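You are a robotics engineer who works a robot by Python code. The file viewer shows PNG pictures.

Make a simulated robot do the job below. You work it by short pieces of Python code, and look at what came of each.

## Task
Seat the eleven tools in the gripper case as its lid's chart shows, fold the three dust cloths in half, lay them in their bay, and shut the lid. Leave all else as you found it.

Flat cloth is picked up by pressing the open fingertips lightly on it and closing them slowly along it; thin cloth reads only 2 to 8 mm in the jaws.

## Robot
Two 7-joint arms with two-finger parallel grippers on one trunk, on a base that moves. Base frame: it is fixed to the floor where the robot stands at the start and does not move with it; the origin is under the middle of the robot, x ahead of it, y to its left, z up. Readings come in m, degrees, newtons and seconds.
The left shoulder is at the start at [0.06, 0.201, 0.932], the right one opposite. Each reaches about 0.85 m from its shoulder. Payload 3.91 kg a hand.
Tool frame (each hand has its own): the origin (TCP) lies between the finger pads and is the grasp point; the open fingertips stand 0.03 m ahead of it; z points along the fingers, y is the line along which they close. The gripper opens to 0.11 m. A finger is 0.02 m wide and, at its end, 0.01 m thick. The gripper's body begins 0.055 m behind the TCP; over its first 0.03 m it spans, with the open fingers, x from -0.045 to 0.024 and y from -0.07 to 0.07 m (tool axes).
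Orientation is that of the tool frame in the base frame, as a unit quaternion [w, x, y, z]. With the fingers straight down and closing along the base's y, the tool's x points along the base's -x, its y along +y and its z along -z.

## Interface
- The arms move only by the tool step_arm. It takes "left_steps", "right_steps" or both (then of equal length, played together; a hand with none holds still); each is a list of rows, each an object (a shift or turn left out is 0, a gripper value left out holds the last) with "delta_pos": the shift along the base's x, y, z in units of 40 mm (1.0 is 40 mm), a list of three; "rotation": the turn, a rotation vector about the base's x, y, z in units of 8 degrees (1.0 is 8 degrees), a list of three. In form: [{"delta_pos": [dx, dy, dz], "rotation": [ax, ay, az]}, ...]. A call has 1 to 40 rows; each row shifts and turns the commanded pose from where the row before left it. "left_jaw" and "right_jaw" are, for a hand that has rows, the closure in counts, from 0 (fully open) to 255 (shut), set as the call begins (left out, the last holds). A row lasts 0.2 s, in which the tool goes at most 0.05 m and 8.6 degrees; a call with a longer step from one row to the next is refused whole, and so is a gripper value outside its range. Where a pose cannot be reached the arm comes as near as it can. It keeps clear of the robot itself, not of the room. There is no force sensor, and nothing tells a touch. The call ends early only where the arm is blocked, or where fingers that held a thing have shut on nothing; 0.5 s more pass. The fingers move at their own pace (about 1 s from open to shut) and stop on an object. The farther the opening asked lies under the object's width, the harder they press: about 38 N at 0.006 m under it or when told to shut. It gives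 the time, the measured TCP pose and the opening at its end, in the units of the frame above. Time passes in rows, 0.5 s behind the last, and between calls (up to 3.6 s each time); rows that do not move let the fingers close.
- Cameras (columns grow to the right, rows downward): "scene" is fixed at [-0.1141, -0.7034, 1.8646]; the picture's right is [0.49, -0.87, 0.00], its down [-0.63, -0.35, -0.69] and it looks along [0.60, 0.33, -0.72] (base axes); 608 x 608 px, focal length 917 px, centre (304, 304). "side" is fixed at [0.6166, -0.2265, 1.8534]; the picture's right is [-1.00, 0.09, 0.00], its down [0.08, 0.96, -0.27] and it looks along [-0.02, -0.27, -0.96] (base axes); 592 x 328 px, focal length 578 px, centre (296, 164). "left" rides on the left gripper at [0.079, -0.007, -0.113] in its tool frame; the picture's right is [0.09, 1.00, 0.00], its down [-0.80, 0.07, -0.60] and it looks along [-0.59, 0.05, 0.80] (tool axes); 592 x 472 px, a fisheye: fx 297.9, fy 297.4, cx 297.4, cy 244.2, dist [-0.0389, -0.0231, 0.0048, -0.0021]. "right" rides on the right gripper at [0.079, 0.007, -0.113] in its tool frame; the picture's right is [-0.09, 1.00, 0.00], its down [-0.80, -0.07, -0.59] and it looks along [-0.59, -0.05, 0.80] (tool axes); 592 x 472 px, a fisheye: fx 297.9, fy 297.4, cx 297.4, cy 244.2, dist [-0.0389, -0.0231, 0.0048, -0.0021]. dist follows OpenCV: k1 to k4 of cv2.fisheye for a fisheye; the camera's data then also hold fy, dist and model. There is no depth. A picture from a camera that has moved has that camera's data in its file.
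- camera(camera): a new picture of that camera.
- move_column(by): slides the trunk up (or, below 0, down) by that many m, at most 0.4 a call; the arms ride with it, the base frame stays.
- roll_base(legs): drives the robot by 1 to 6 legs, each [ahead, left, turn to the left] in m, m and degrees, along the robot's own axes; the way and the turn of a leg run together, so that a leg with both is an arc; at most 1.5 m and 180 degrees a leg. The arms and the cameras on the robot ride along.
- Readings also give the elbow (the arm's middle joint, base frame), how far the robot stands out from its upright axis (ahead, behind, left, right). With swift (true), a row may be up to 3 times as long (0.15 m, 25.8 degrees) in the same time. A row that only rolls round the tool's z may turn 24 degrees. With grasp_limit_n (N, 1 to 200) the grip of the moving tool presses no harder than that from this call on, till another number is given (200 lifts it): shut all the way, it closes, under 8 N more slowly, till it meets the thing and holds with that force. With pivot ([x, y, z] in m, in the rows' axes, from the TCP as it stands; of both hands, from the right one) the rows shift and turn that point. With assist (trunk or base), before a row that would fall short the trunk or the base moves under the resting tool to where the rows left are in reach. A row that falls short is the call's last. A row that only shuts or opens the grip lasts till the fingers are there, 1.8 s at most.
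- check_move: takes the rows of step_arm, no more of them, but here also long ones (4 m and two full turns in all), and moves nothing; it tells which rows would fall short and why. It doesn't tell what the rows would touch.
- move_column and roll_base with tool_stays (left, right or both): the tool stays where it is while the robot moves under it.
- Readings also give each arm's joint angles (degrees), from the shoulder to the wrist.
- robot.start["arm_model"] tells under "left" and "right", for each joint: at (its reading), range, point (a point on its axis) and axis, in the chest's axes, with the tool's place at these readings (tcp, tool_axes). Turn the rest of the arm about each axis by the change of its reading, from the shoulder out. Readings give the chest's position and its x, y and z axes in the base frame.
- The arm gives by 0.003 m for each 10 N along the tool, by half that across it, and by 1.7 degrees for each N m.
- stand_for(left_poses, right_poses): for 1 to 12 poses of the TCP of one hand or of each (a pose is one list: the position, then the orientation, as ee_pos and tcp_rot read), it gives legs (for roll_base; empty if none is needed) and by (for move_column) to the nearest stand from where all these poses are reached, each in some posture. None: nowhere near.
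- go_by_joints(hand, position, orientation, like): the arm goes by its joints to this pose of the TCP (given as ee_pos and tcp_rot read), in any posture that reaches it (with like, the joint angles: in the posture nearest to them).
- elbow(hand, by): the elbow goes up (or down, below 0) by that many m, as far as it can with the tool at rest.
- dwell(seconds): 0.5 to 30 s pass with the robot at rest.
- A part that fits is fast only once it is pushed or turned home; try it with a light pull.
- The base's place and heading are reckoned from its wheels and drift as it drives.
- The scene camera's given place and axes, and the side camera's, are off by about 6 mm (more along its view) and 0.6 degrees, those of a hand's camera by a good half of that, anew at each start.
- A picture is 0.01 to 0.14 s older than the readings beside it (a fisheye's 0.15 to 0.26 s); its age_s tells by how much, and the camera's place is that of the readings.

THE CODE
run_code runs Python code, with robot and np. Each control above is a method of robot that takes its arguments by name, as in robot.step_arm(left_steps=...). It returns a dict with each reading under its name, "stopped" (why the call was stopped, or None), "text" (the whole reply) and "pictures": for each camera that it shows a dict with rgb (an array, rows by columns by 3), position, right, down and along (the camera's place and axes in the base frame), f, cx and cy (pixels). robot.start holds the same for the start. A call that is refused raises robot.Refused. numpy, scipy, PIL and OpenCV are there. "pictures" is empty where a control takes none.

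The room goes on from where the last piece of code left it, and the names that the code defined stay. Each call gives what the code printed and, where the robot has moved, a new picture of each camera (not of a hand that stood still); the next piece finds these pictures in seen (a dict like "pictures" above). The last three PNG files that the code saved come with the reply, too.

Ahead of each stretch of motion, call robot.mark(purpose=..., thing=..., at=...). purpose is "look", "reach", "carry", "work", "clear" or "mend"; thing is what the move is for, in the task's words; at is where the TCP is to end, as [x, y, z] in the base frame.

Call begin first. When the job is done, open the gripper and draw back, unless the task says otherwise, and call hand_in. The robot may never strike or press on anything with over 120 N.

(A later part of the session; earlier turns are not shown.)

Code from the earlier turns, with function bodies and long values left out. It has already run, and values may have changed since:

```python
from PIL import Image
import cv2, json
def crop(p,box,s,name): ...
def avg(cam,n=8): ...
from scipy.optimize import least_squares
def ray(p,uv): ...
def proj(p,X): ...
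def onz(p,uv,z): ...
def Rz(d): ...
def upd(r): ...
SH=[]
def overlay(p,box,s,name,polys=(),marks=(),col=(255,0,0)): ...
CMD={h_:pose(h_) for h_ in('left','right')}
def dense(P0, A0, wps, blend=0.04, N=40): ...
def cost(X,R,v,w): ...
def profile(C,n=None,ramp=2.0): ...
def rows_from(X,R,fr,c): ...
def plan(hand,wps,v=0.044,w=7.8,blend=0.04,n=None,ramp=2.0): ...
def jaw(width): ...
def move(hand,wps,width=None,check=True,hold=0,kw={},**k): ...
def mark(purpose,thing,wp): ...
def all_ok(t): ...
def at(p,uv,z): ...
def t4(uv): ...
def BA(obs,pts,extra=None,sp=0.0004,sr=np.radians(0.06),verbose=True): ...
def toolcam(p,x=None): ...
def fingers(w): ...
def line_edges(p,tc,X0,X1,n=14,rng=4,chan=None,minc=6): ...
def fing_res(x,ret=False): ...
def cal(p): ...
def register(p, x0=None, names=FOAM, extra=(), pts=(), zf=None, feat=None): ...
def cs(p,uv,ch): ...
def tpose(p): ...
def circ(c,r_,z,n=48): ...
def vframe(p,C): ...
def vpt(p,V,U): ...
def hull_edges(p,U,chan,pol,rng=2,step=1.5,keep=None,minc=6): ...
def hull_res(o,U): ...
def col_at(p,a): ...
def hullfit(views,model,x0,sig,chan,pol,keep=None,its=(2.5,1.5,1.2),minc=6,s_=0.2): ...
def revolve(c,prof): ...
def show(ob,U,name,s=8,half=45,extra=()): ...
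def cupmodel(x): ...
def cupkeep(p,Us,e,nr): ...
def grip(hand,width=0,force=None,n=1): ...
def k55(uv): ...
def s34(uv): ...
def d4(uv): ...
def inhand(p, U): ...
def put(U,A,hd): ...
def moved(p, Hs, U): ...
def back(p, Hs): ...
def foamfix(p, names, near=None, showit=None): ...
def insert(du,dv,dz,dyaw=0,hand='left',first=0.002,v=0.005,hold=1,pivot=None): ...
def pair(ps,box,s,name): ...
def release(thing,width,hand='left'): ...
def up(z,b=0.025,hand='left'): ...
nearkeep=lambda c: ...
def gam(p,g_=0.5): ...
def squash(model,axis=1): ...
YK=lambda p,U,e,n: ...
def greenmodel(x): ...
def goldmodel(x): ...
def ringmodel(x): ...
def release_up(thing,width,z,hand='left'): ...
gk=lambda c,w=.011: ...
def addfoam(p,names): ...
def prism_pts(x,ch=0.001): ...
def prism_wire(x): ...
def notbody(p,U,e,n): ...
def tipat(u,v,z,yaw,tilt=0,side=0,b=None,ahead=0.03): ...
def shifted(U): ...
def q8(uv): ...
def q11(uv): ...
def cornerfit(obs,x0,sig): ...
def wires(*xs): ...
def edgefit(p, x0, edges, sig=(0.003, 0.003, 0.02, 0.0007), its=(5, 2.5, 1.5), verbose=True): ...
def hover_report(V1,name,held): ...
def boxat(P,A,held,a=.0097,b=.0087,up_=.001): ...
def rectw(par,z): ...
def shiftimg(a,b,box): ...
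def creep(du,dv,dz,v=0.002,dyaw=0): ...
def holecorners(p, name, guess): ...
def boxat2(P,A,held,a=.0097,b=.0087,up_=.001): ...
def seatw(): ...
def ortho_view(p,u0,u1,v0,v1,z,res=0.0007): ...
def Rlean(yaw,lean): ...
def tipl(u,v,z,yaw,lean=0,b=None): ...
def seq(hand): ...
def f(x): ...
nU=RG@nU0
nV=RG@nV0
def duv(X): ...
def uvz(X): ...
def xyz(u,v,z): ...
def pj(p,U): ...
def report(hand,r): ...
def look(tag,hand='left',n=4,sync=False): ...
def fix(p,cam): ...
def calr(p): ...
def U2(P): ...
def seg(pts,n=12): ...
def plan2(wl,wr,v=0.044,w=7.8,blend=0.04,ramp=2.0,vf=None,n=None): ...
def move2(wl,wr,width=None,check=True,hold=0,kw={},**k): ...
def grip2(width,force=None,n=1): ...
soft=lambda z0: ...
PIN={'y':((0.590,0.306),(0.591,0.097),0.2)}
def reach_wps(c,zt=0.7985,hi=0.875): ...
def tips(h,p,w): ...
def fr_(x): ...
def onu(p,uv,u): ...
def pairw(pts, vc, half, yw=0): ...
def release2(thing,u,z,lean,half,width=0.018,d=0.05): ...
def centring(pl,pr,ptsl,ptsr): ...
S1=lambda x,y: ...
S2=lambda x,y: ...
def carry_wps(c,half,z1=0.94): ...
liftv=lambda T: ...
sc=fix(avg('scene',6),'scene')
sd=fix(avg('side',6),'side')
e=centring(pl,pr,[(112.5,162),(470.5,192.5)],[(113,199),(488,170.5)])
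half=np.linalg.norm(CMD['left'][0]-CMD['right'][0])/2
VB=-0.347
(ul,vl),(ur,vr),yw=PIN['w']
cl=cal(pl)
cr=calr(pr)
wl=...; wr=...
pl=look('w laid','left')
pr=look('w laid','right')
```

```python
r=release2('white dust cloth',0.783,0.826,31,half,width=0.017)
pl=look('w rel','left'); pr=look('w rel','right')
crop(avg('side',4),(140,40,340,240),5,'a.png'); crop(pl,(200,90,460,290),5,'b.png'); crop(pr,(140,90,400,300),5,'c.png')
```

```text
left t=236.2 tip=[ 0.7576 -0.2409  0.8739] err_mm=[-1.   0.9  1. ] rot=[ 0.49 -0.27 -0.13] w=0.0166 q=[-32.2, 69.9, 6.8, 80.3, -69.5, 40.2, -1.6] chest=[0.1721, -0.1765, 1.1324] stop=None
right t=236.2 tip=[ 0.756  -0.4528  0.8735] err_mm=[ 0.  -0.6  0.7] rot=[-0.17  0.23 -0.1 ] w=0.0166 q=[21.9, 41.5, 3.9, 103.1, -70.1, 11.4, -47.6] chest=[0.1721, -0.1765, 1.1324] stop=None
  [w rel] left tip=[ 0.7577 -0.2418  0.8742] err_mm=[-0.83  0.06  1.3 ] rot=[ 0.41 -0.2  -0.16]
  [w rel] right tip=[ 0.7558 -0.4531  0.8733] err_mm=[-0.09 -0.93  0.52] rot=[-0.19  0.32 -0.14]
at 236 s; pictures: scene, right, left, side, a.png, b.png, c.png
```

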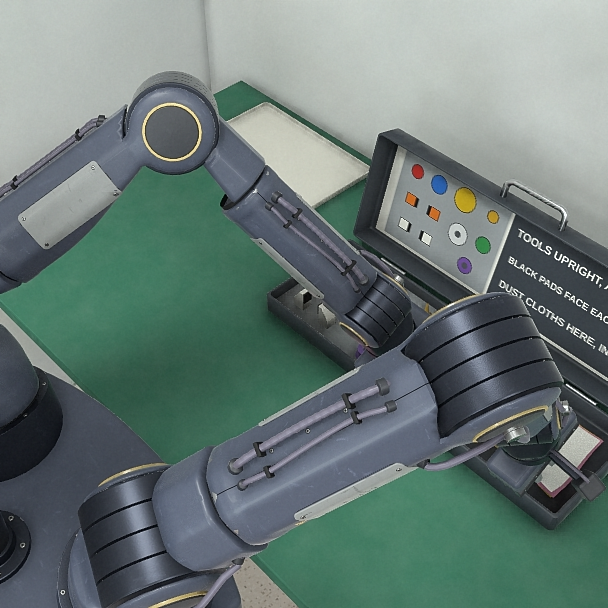

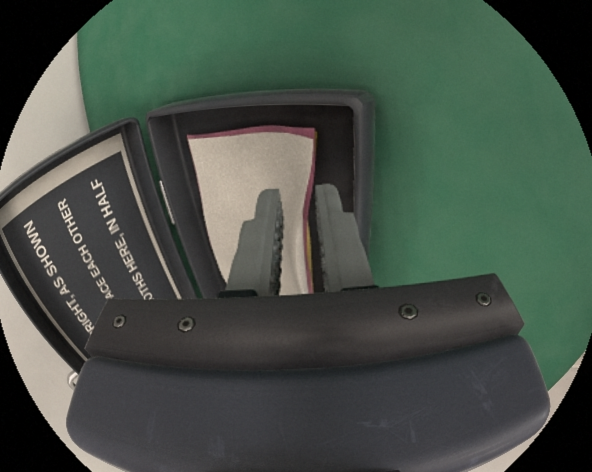

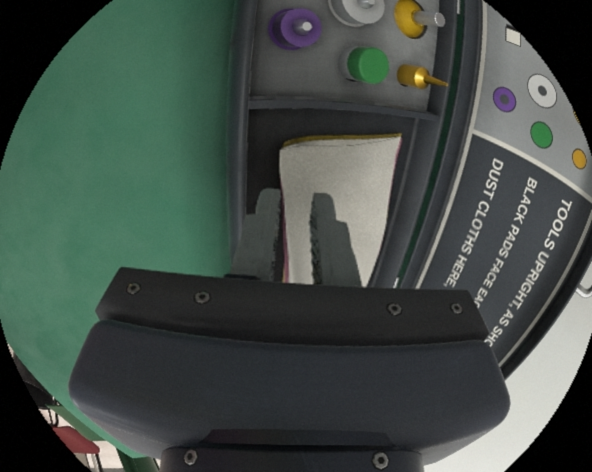

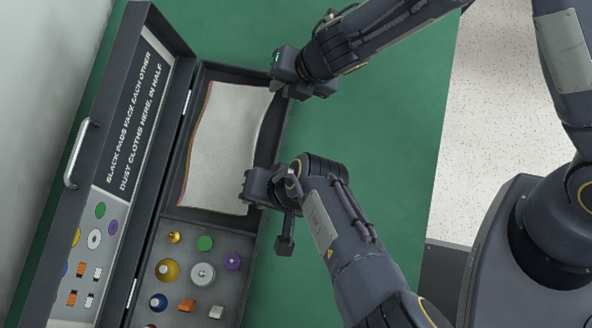

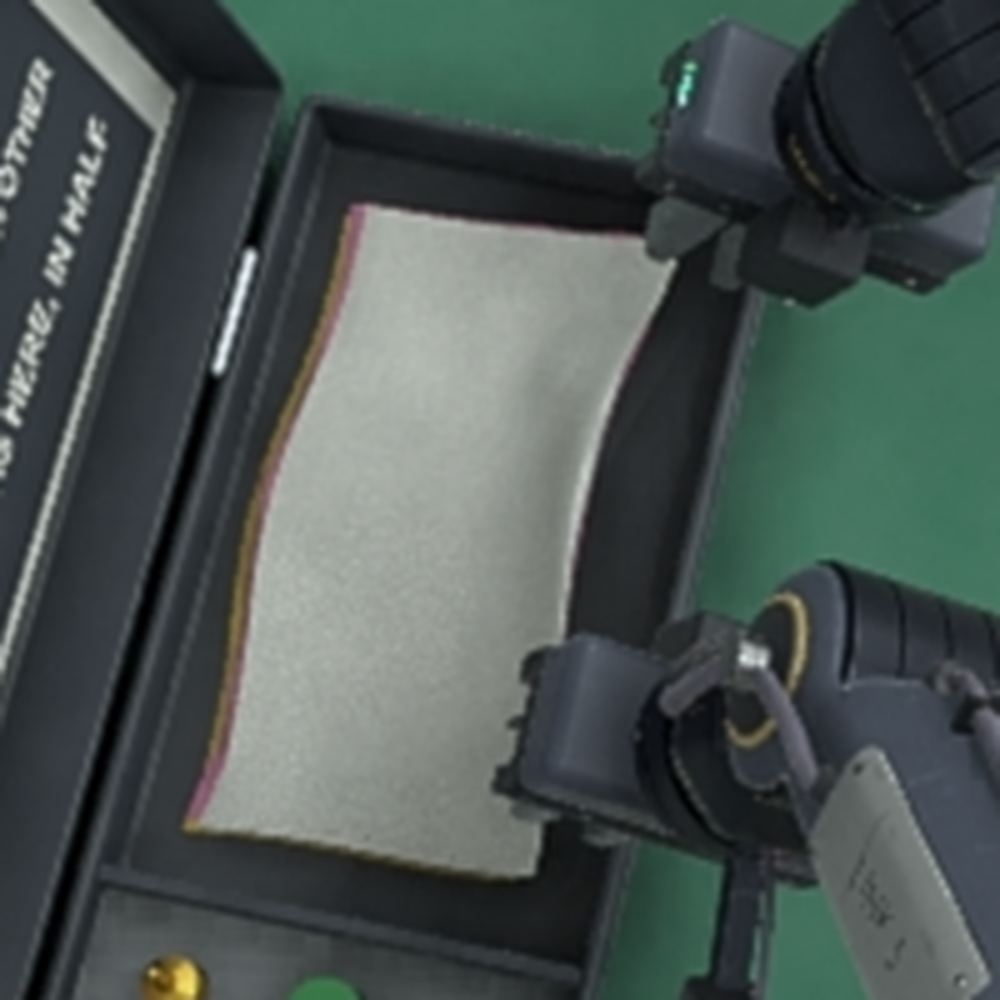

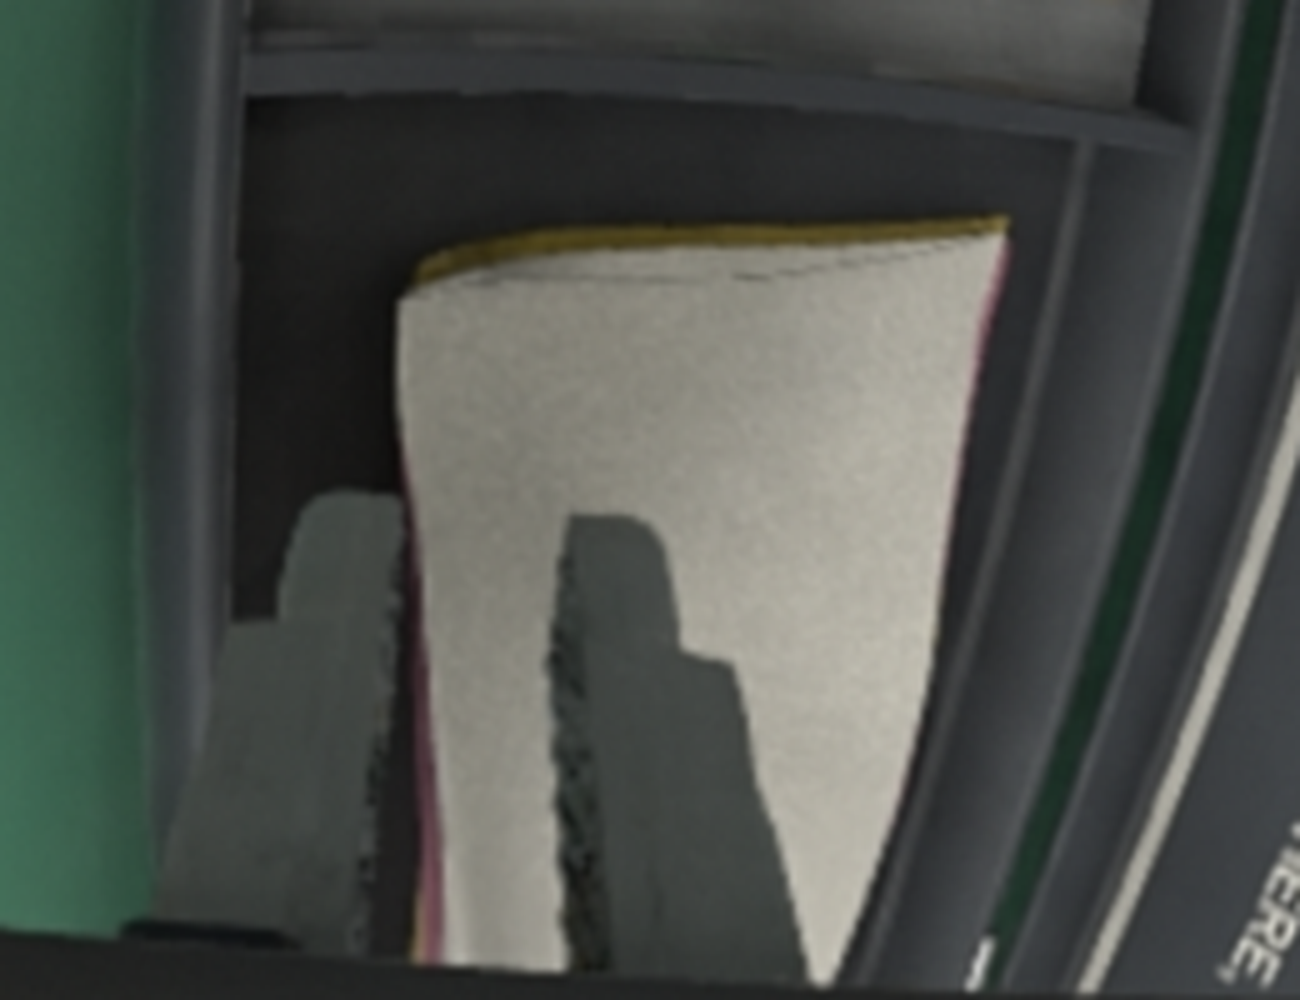

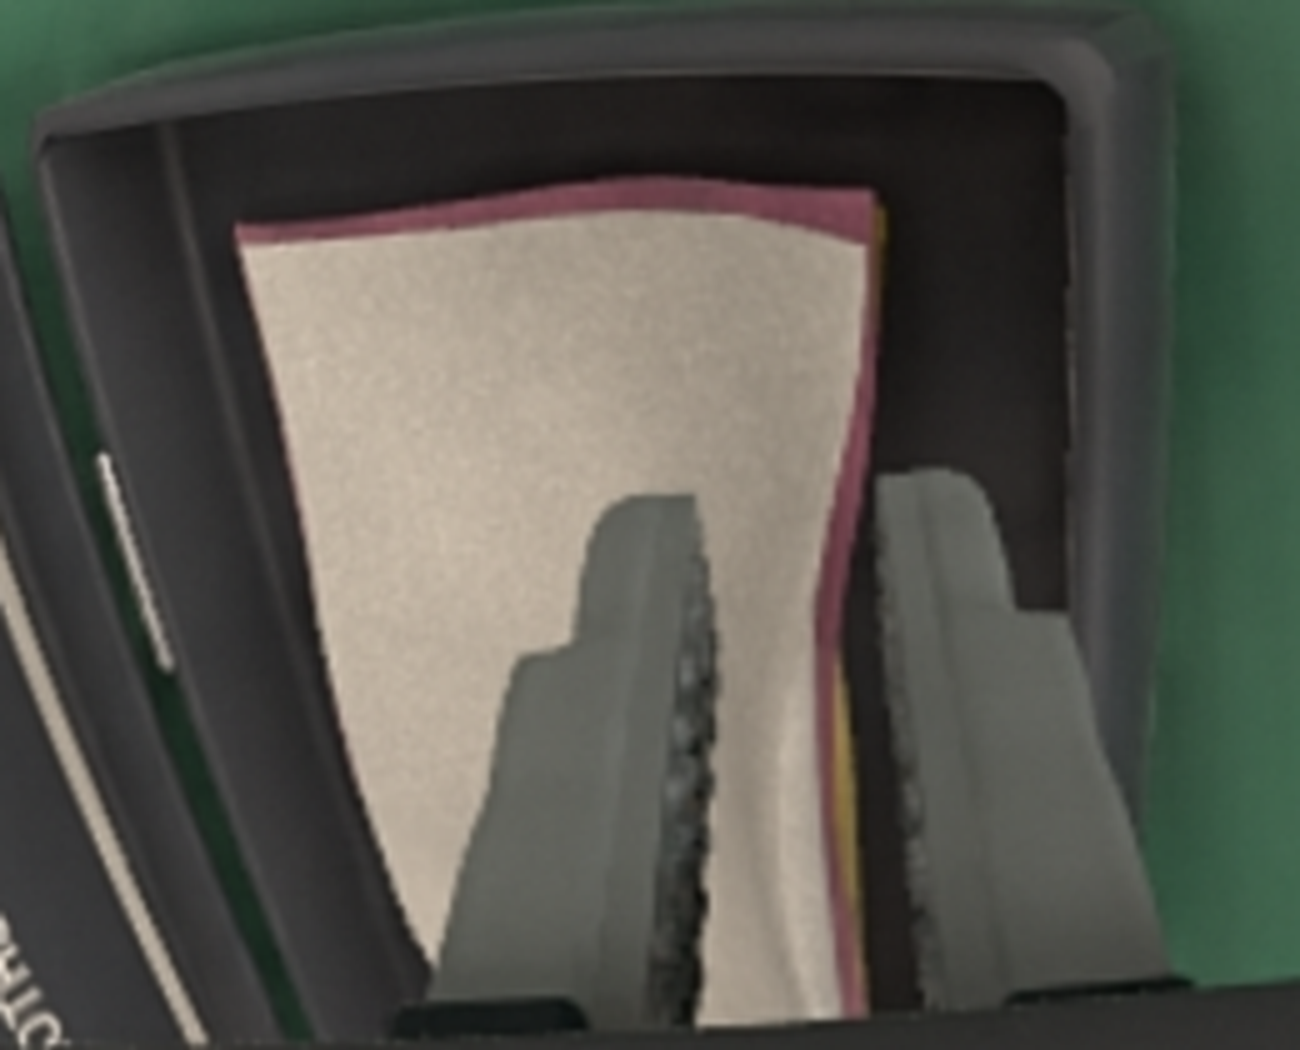

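```python
sd=fix(avg('side',6),'side'); sc=fix(avg('scene',6),'scene'); cr=calr(pr); cl=cal(pl)
C3=lambda x,y:(np.array([x,y])+.5)/5-.5+[140,90]
curves=[]
im=np.array(Image.fromarray(sd['rgb']).crop((220,70,300,230)).resize((640,1280),Image.BICUBIC))
for z,col in ((0.82,(255,0,0)),(0.83,(0,255,0)),(0.84,(0,0,255)),(0.85,(255,0,255))):
    for uv in ((866,245),(850,400),(822,560),(812,650),(812,760),(820,880),(838,1000)):
        X=onz(cr,C3(*uv),z); c=(proj(sd,X)+.5-[220,70])*8-.5; cv2.circle(im,tuple(int(round(a)) for a in c),3,col,-1)
Image.fromarray(im).save('a.png')
ph=[p for p in SH if p['tag']=='w hover' and p['cam']=='left'][0]; ch=cal(ph)
crop(ph,(450,120,580,320),6,'b.png')
i1=Image.fromarray(sc['rgb']).crop((490,165,590,245)).resize((1000,800),Image.BICUBIC); i2=Image.fromarray(sd['rgb']).crop((50,110,110,200)).resize((540,810),Image.BICUBIC)
o=Image.new('RGB',(1540,810)); o.paste(i1,(0,0)); o.paste(i2,(1000,0)); o.save('c.png')
```

```text
at 236 s; pictures: a.png, b.png, c.png
```

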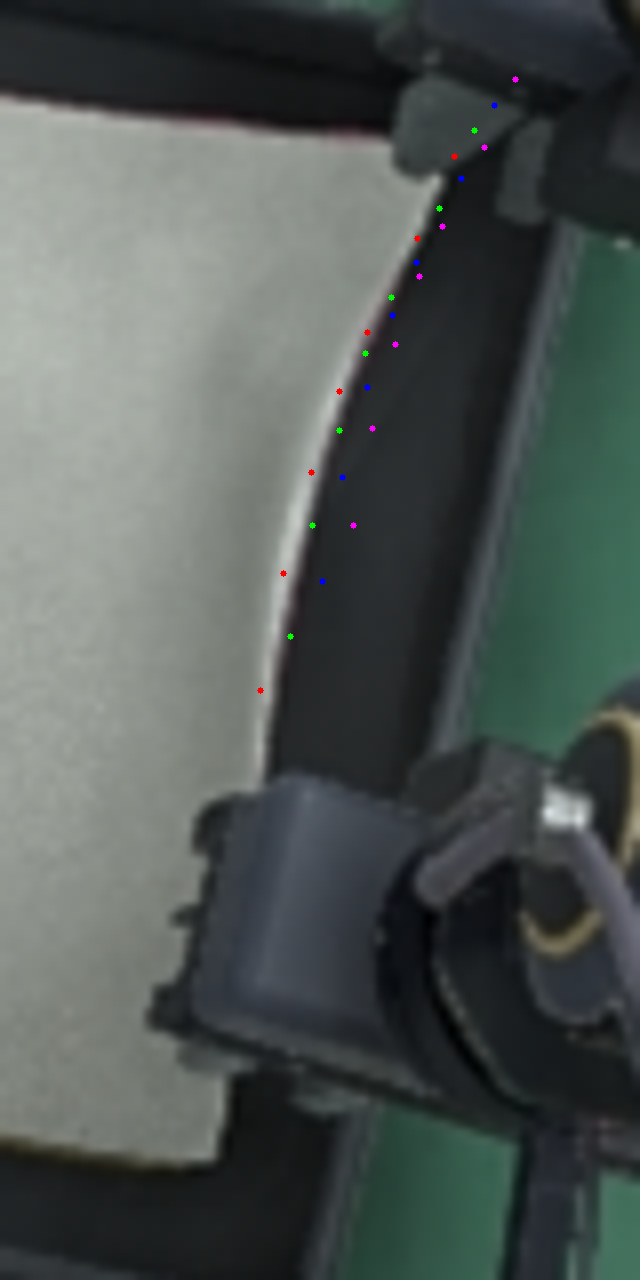

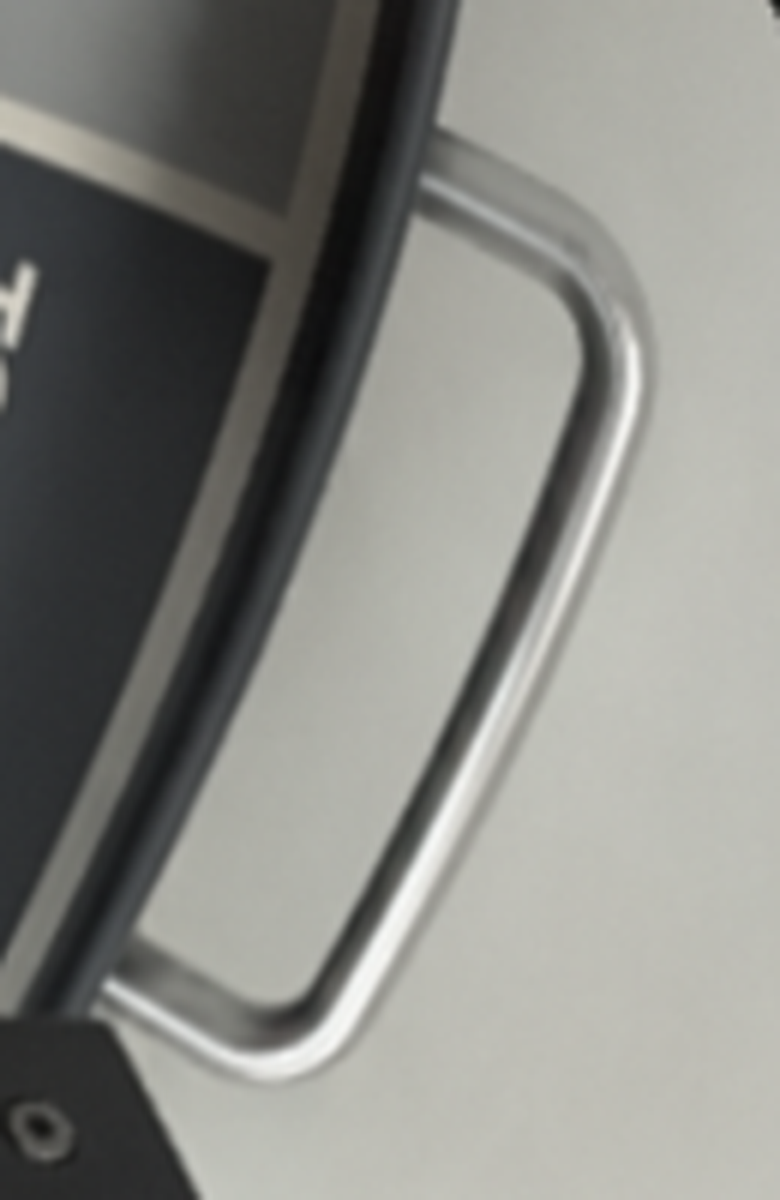

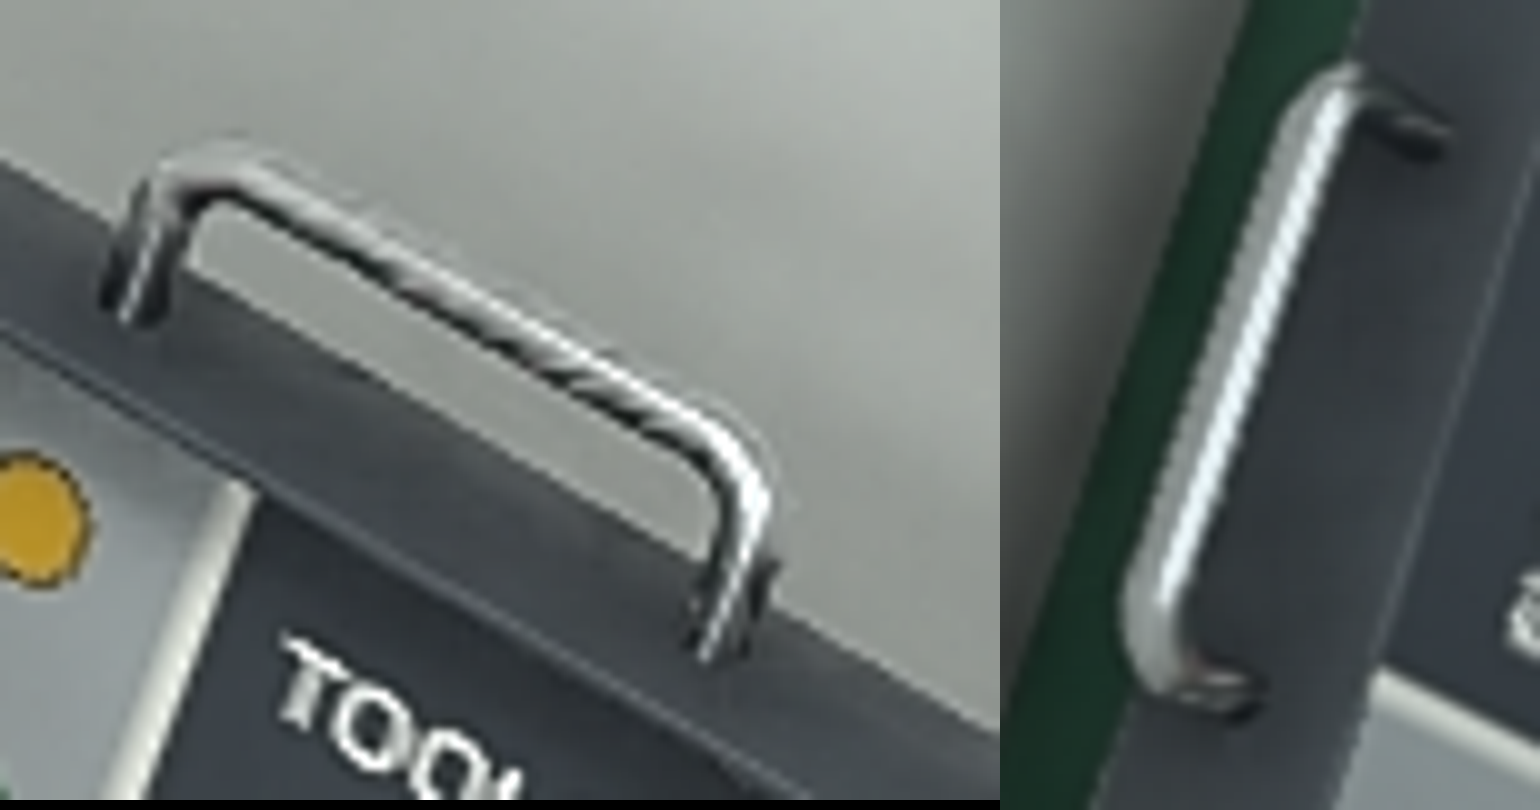

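```python
K=lambda pts,o,s:[(np.array(p)+.5)/s-.5+o for p in pts]
obs=[(ch,uv,1.0) for uv in K([(612,400),(550,590),(448,810),(357,980)],[450,120],6)]+[(sc,uv,.5) for uv in K([(260,182),(470,298),(680,414)],[490,165],10)]+[(sd,uv,.4) for uv in K([(310,140),(238,350),(162,570)],[50,110],9)]
def linefit(obs,x0,vref,yaw=None):
    def res(x):
        yw=x[2] if yaw is None else yaw
        P0=xyz(x[0],vref,x[1]); D=nV*np.cos(np.radians(yw))-nU*np.sin(np.radians(yw)); R=[]
        for p,uv,w in obs:
            o,d=ray(p,uv); n=np.cross(d,D); n/=np.linalg.norm(n); R.append(w*((P0-o)@n)*1000)
        return np.r_[R,(x[2]+0.65)/0.5]
    r=least_squares(res,x0,x_scale=[1e-3,1e-3,.1]); print(r.x,np.round(r.fun,1)); return r.x
BAR=linefit(obs,[1.007,1.041,-0.65],-0.227)
# hinge knuckles
crop(sc,(360,245,420,290),10,'a.png'); i=[Image.open('a.png').copy()]; crop(sc,(555,372,608,417),10,'a.png'); i.append(Image.open('a.png').copy())
crop(sd,(165,80,205,125),10,'a.png'); i.append(Image.open('a.png').copy()); crop(sd,(112,268,152,313),10,'a.png'); i.append(Image.open('a.png').copy())
o=Image.new('RGB',(1200,900)); o.paste(i[0],(0,0)); o.paste(i[1],(600,0)); o.paste(i[2],(0,450)); o.paste(i[3],(600,450)); o.save('a.png')
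bl=seg([[BAR[0]-np.sin(np.radians(BAR[2]))*dv,-0.227+dv,BAR[1]] for dv in(-.04,.04)])
overlay(ch,(450,120,580,320),5,'b.png',[bl],[U2([BAR[0],-0.227,BAR[1]])])
```

```text
[ 1.0081  1.0426 -0.6313] [ 0.3 -0.5 -0.1 -0.1  0.7  0.5  0.3 -0.3 -0.4 -0.5  0. ]
at 236 s; pictures: a.png, b.png
```

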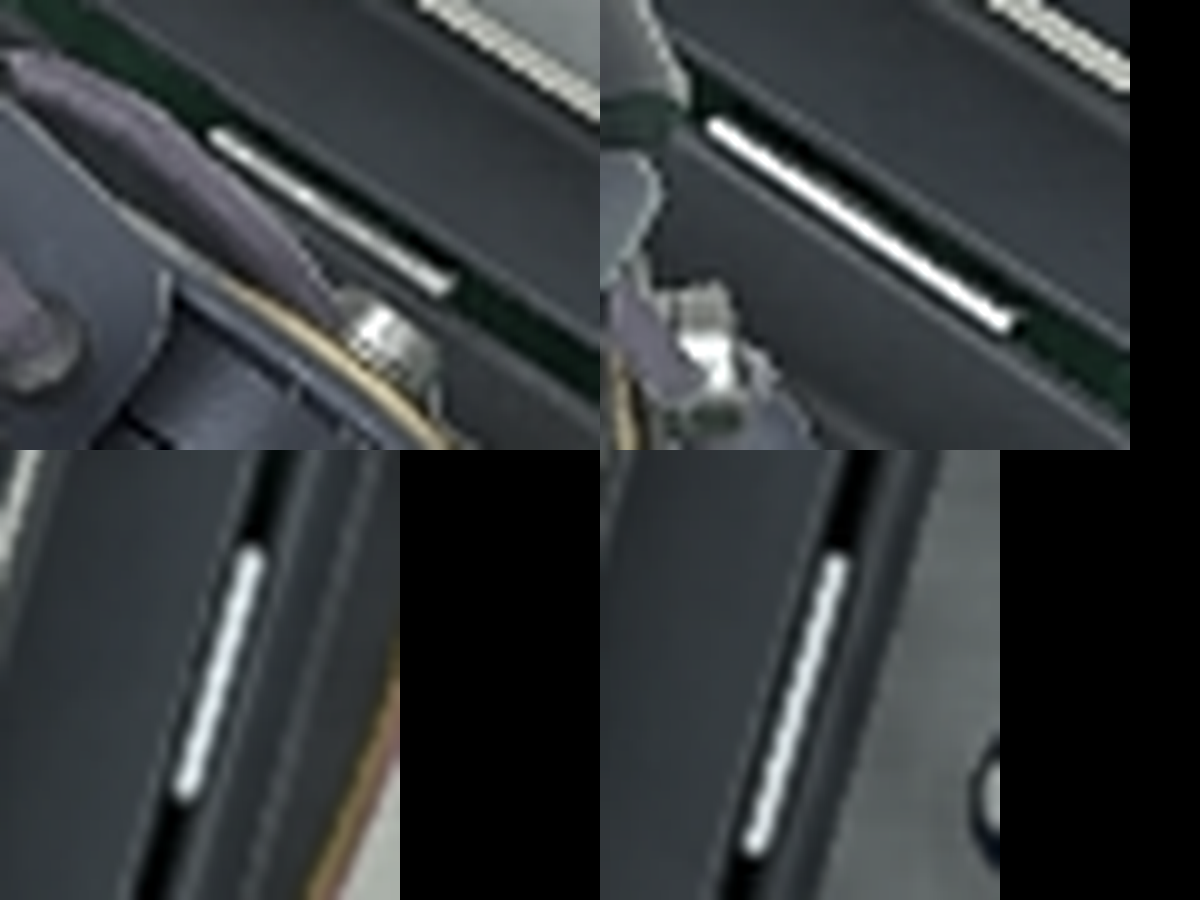

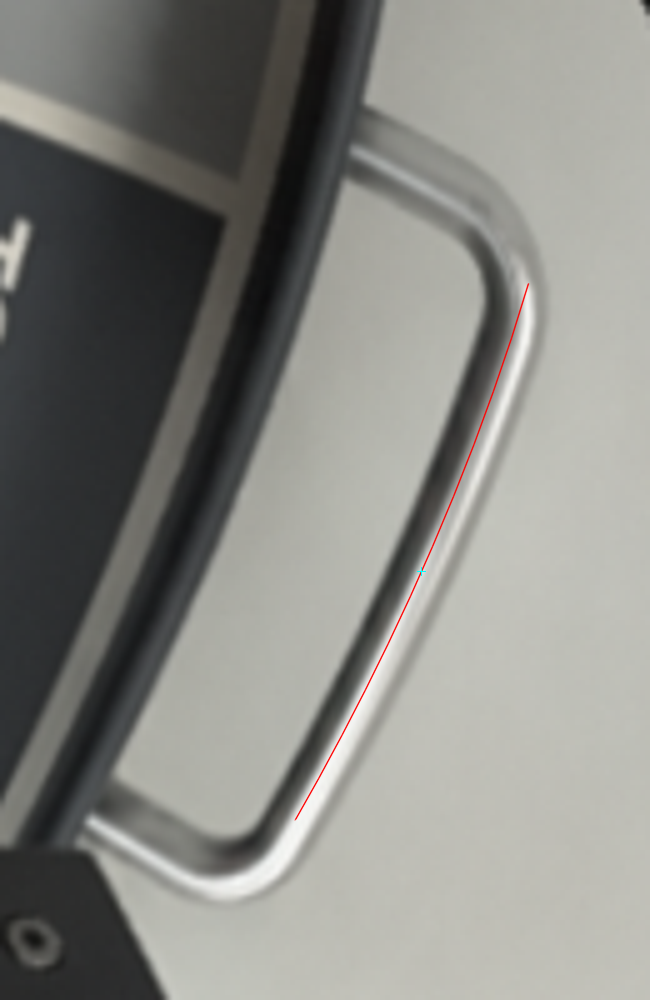

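```python
HU,HZ=0.9295,0.831; VH=-0.227
RB=np.hypot(BAR[0]-HU,BAR[1]-HZ); A0=np.degrees(np.arctan2(BAR[1]-HZ,BAR[0]-HU)); print(RB,A0)
YC=Rz(-0.65)
def barwp(ang,lean,back=0,b=None,depth=0.013):
    A=YC@Rlean(90,lean); Pb=xyz(HU,VH,HZ)+YC@(nU*RB*np.cos(np.radians(ang)))+np.array([0,0,RB*np.sin(np.radians(ang))])
    return (Pb+A[:,2]*(depth-0.03-back),A)+(() if b is None else (b,))
L0,L1=38,55
wr=[barwp(A0,L0,0.06,0.035),barwp(A0,L0)]
wl=[tipl(0.60,0.06,0.97,-85,6,0.05),tipl(0.57,0.13,0.98,-82,0)]
near=lambda T: 0.008+0.5*np.linalg.norm(T-(wr[-1][0]+0.03*wr[-1][1][:,2]),axis=1)
a=move2(wl,wr,check='only',vf=near)
def arc(a0,a1,n=12): return [barwp(x,L0+(L1-L0)*(x-A0)/105,0,0.02) for x in np.linspace(a0,a1,n+1)[1:]]
sv=dict(CMD); CMD['right']=wr[-1][:2]; rows=plan('right',arc(A0,A0+105),v=0.03); CMD.update(sv)
t=robot.check_move(right_steps=a['right_steps']+rows,left_steps=a['left_steps']+[{'delta_pos':[0,0,0]}]*len(rows)); print(len(rows),t['text'])
print(np.round([uvz(p) for p in CMD['right'][0]+np.cumsum([np.array(x['delta_pos'])*.04 for x in a['right_steps']],0)],3).tolist())
```

```text
0.2257504120412516 69.62436993603498
14 every row is in reach
16 every row is in reach
[[0.749, -0.446, 0.906], [0.767, -0.427, 0.923], [0.792, -0.401, 0.946], [0.817, -0.376, 0.969], [0.841, -0.351, 0.992], [0.866, -0.325, 1.015], [0.89, -0.3, 1.038], [0.915, -0.275, 1.061], [0.939, -0.249, 1.083], [0.964, -0.231, 1.091], [0.982, -0.228, 1.076], [0.992, -0.228, 1.064], [0.996, -0.228, 1.058], [0.998, -0.228, 1.056]]
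at 236 s; pictures: scene, side
```

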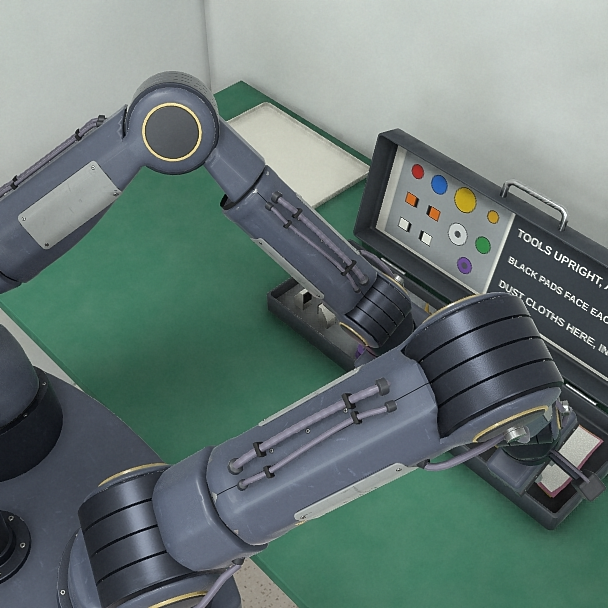

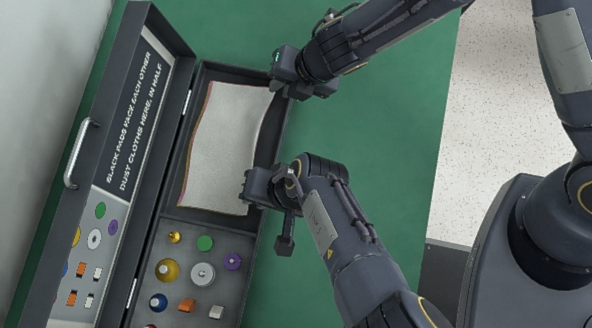

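```python
mark('reach','lid handle',wr[-1])
a=plan2(wl,wr,vf=near)
r=upd(robot.step_arm(**a,left_jaw=0,right_jaw=jaw(0.025)))
for h,wp in (('left',wl),('right',wr)): CMD[h]=(np.array(wp[-1][0],float),wp[-1][1]); report(h,r)
pr=look('handle','right'); cr=calr(pr)
overlay(cr,(180,100,420,300),5,'a.png',[bl]+tips('right',pr,0.025),[U2([BAR[0],-0.227,BAR[1]])])
crop(avg('scene',6),(250,200,608,540),3.5,'b.png')
```

```text
left t=240.2 tip=[0.5705 0.1301 0.9805] err_mm=[0.5 0.  0.5] rot=[ 0.1  -0.06 -0.45] w=0.11 q=[17.6, 14.4, 15.5, 123.6, -34.0, 46.6, -59.8] chest=[0.1727, -0.1746, 1.1312] stop=None
right t=240.2 tip=[ 1.0158 -0.2284  1.032 ] err_mm=[-0.2 -0.4 -0.3] rot=[ 0.26  0.31 -0.15] w=0.0246 q=[-6.1, 67.8, 18.6, 38.9, -54.8, 47.7, -60.0] chest=[0.1727, -0.1746, 1.1312] stop=None
  [handle] right tip=[ 1.0157 -0.2286  1.0318] err_mm=[-0.23 -0.57 -0.39] rot=[ 0.1   0.45 -0.11]
at 240 s; pictures: scene, right, left, side, a.png, b.png
```

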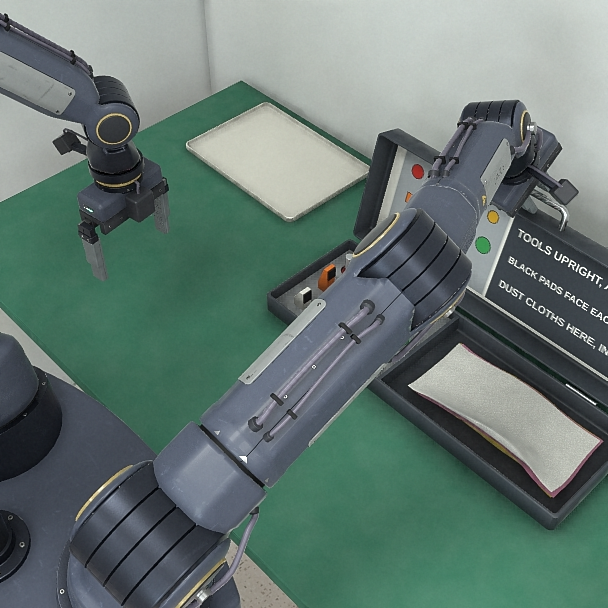

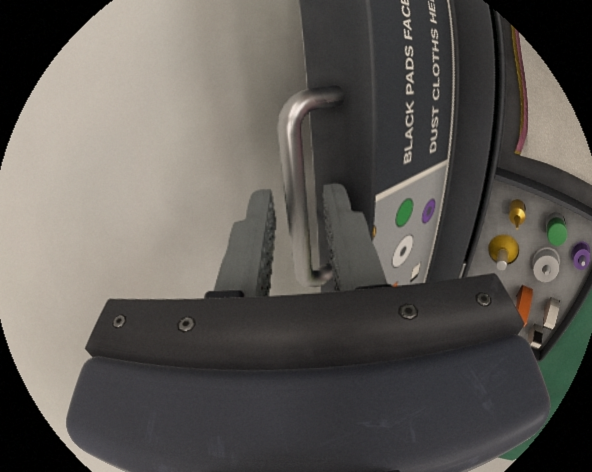

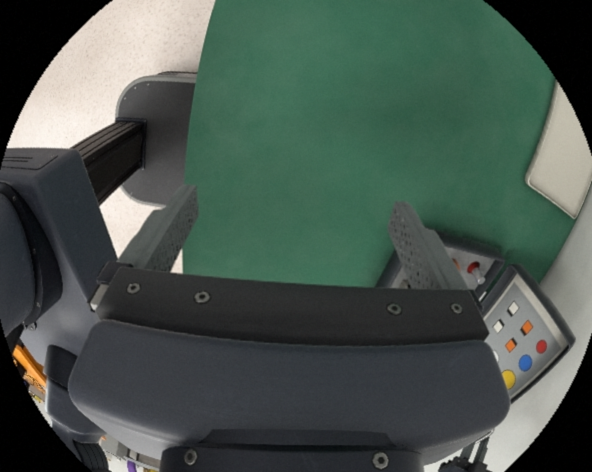

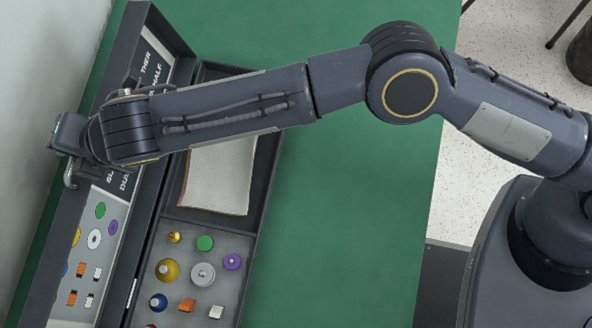

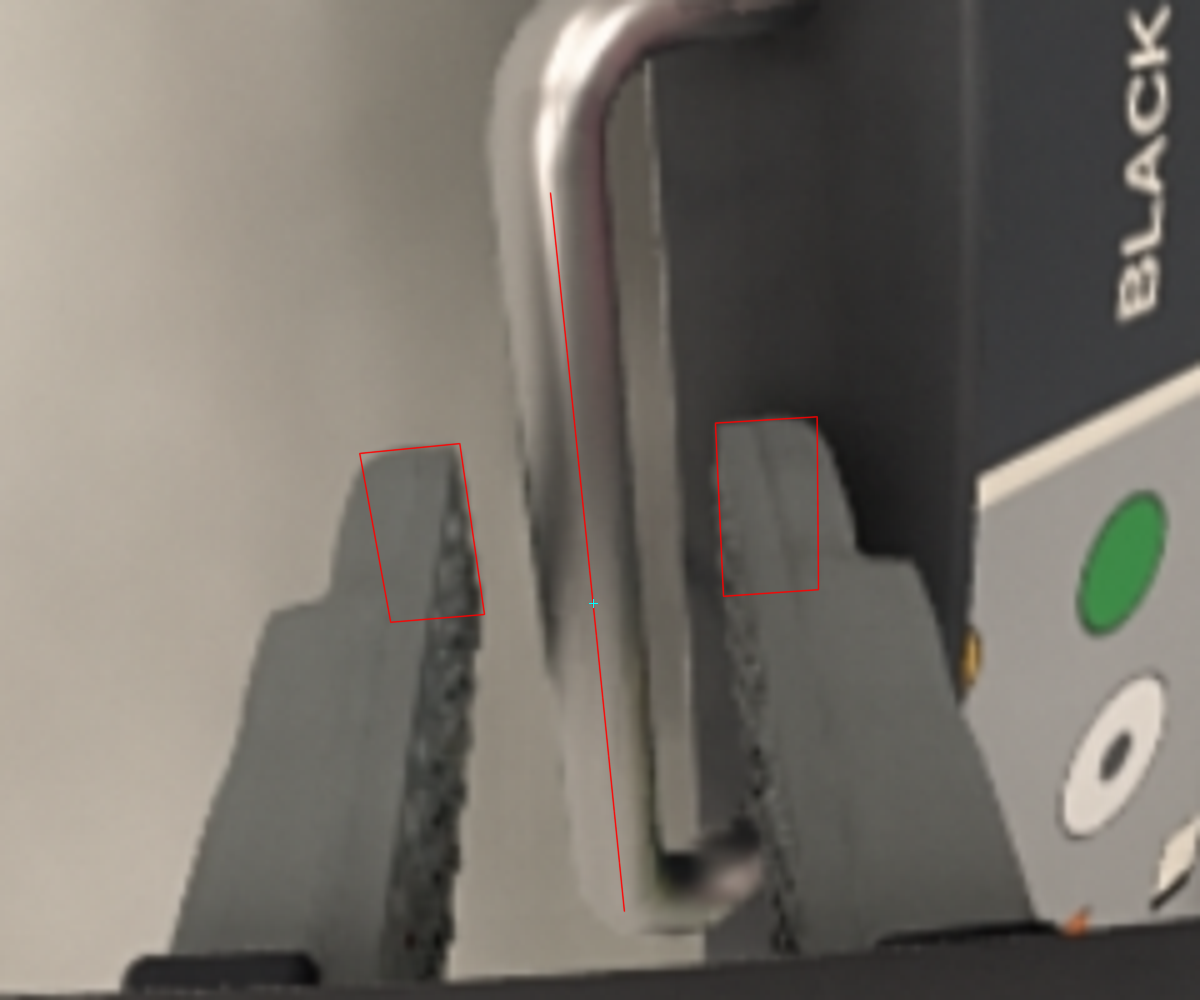

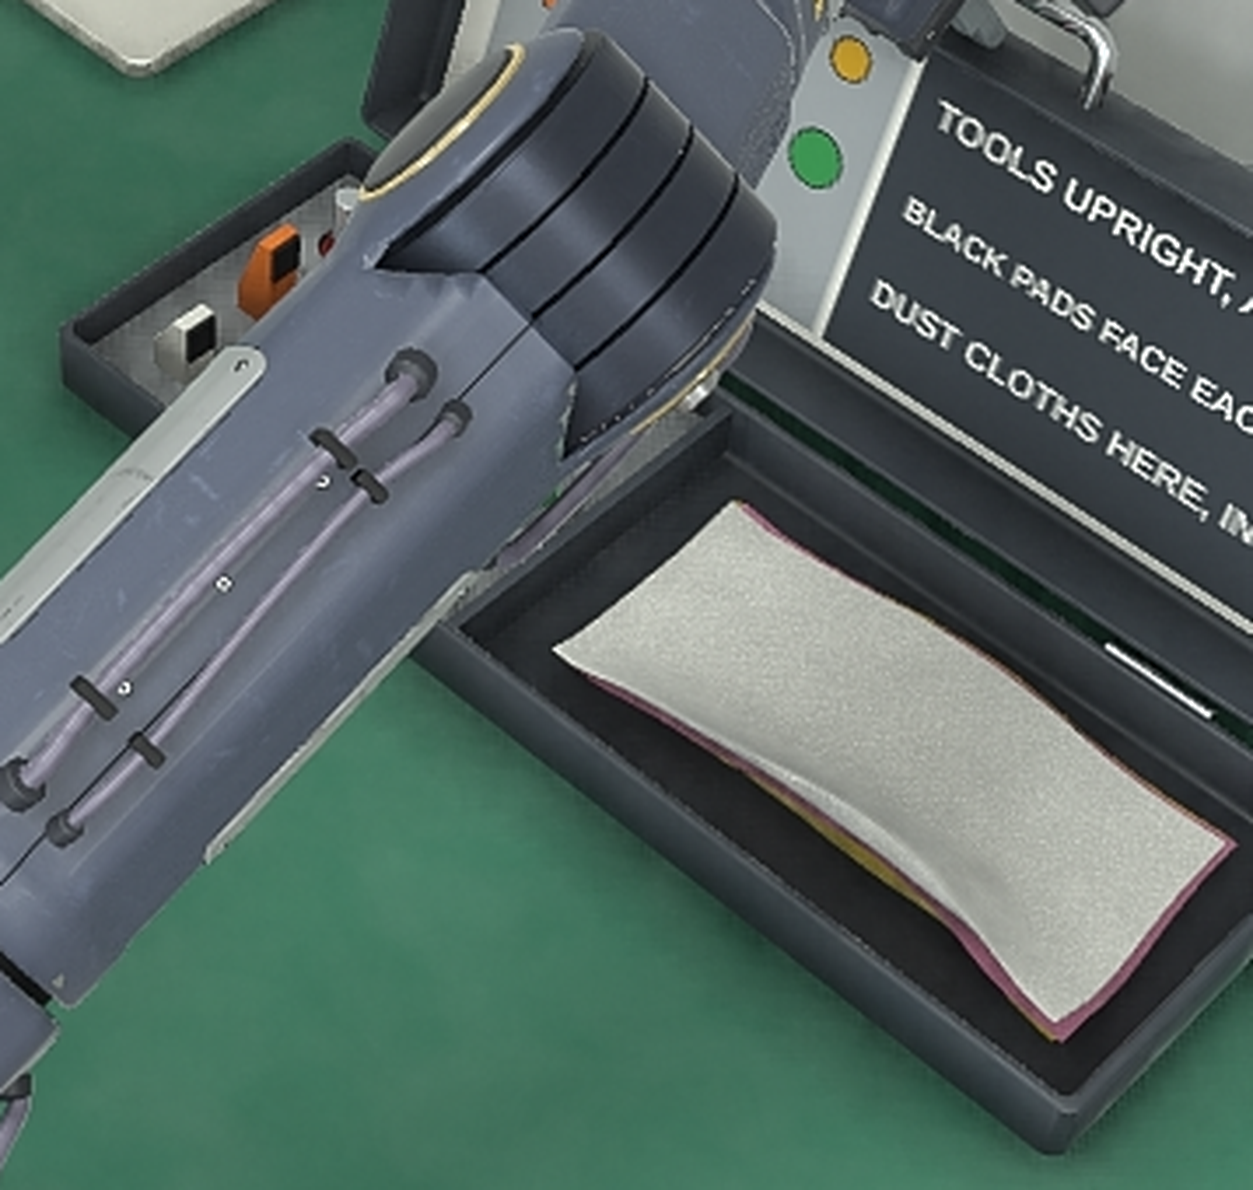

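```python
sd0=avg('side',6); sc0=avg('scene',6)
mark('work','lid',barwp(A0+105,L1))
r=grip('right',0,force=9)
r=move('right',arc(A0,A0+28,5),v=0.025)
pr=look('lid 28','right')
```

```text
right t=241.8 tip=[ 1.0156 -0.2283  1.0321] err_mm=[-0.5 -0.3 -0.2] rot=[ 0.3   0.19 -0.5 ] w=0.0097 q=[-6.2, 67.7, 18.3, 39.1, -54.9, 47.4, -59.4] chest=[0.1724, -0.1745, 1.1312] stop=None
right t=243.7 tip=[ 0.9081 -0.2263  1.0462] err_mm=[-0.3  0.3  1. ] rot=[ 0.53  0.01 -0.29] w=0.0097 q=[-10.9, 46.0, 6.3, 81.1, -70.0, 30.1, -27.6] chest=[0.1725, -0.1742, 1.132] stop=None
  [lid 28] right tip=[ 0.9081 -0.2265  1.046 ] err_mm=[-0.21  0.21  0.91] rot=[ 0.41  0.12 -0.19]
at 244 s; pictures: scene, right, side
```

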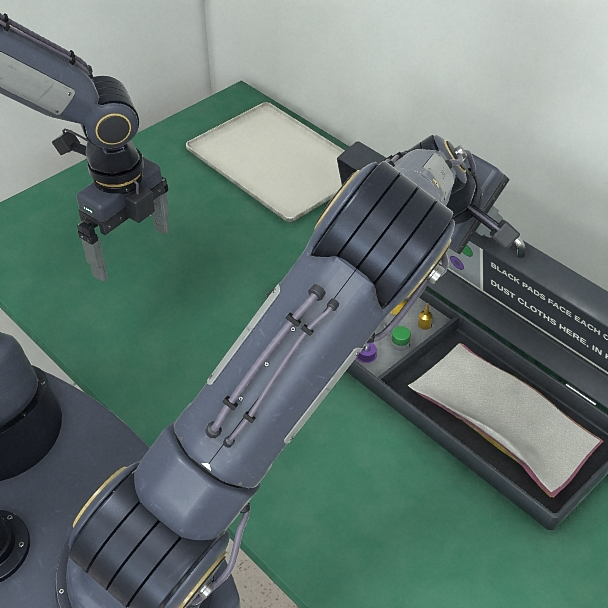

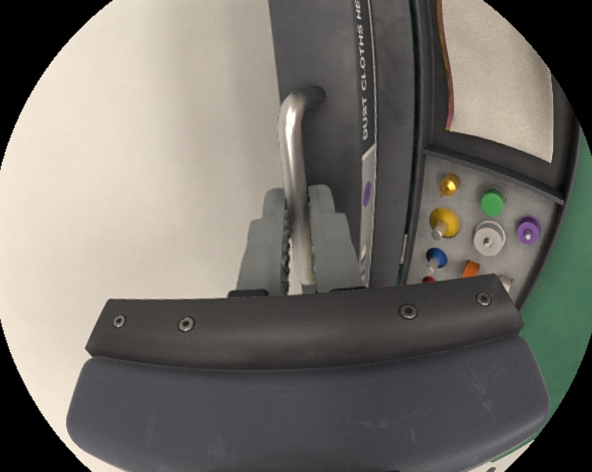

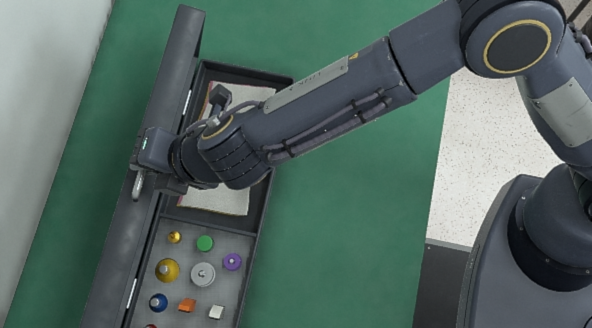

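```python
wps=arc(A0+28,A0+104.5,14)
X,R=dense(*CMD['right'],wps,0.02); rem=np.linalg.norm(X-X[-1],axis=1)
c=cost(X,R,np.minimum(0.03,0.005+0.4*rem[1:]),7.8); rows=rows_from(X,R,profile(c[-1],None,2.0),c)
t=robot.check_move(right_steps=rows); print(len(rows),t['text']); assert all_ok(t)
mark('work','lid',wps[-1])
r=upd(robot.step_arm(right_steps=rows)); CMD['right']=wps[-1][:2]; report('right',r)
pr=look('lid shut','right'); pl=look('lid shut','left')
crop(pr,(130,0,460,300),4,'a.png'); crop(pl,(340,170,560,360),5,'b.png')
```

```text
15 every row is in reach
right t=246.9 tip=[ 0.7175 -0.2229  0.852 ] err_mm=[1.7 1.5 5. ] rot=[ 0.18 -0.71  0.3 ] w=0.0097 q=[-6.9, 66.8, 3.3, 123.6, -159.2, 68.6, 67.3] chest=[0.1721, -0.1739, 1.1323] stop=None
  [lid shut] right tip=[ 0.7176 -0.223   0.8517] err_mm=[1.9  1.37 4.81] rot=[ 0.1  -0.53  0.32]
  [lid shut] left tip=[0.5698 0.1295 0.9808] err_mm=[-0.22 -0.47  0.82] rot=[-0.   -0.11 -0.44]
at 247 s; pictures: scene, right, side, a.png, b.png
```

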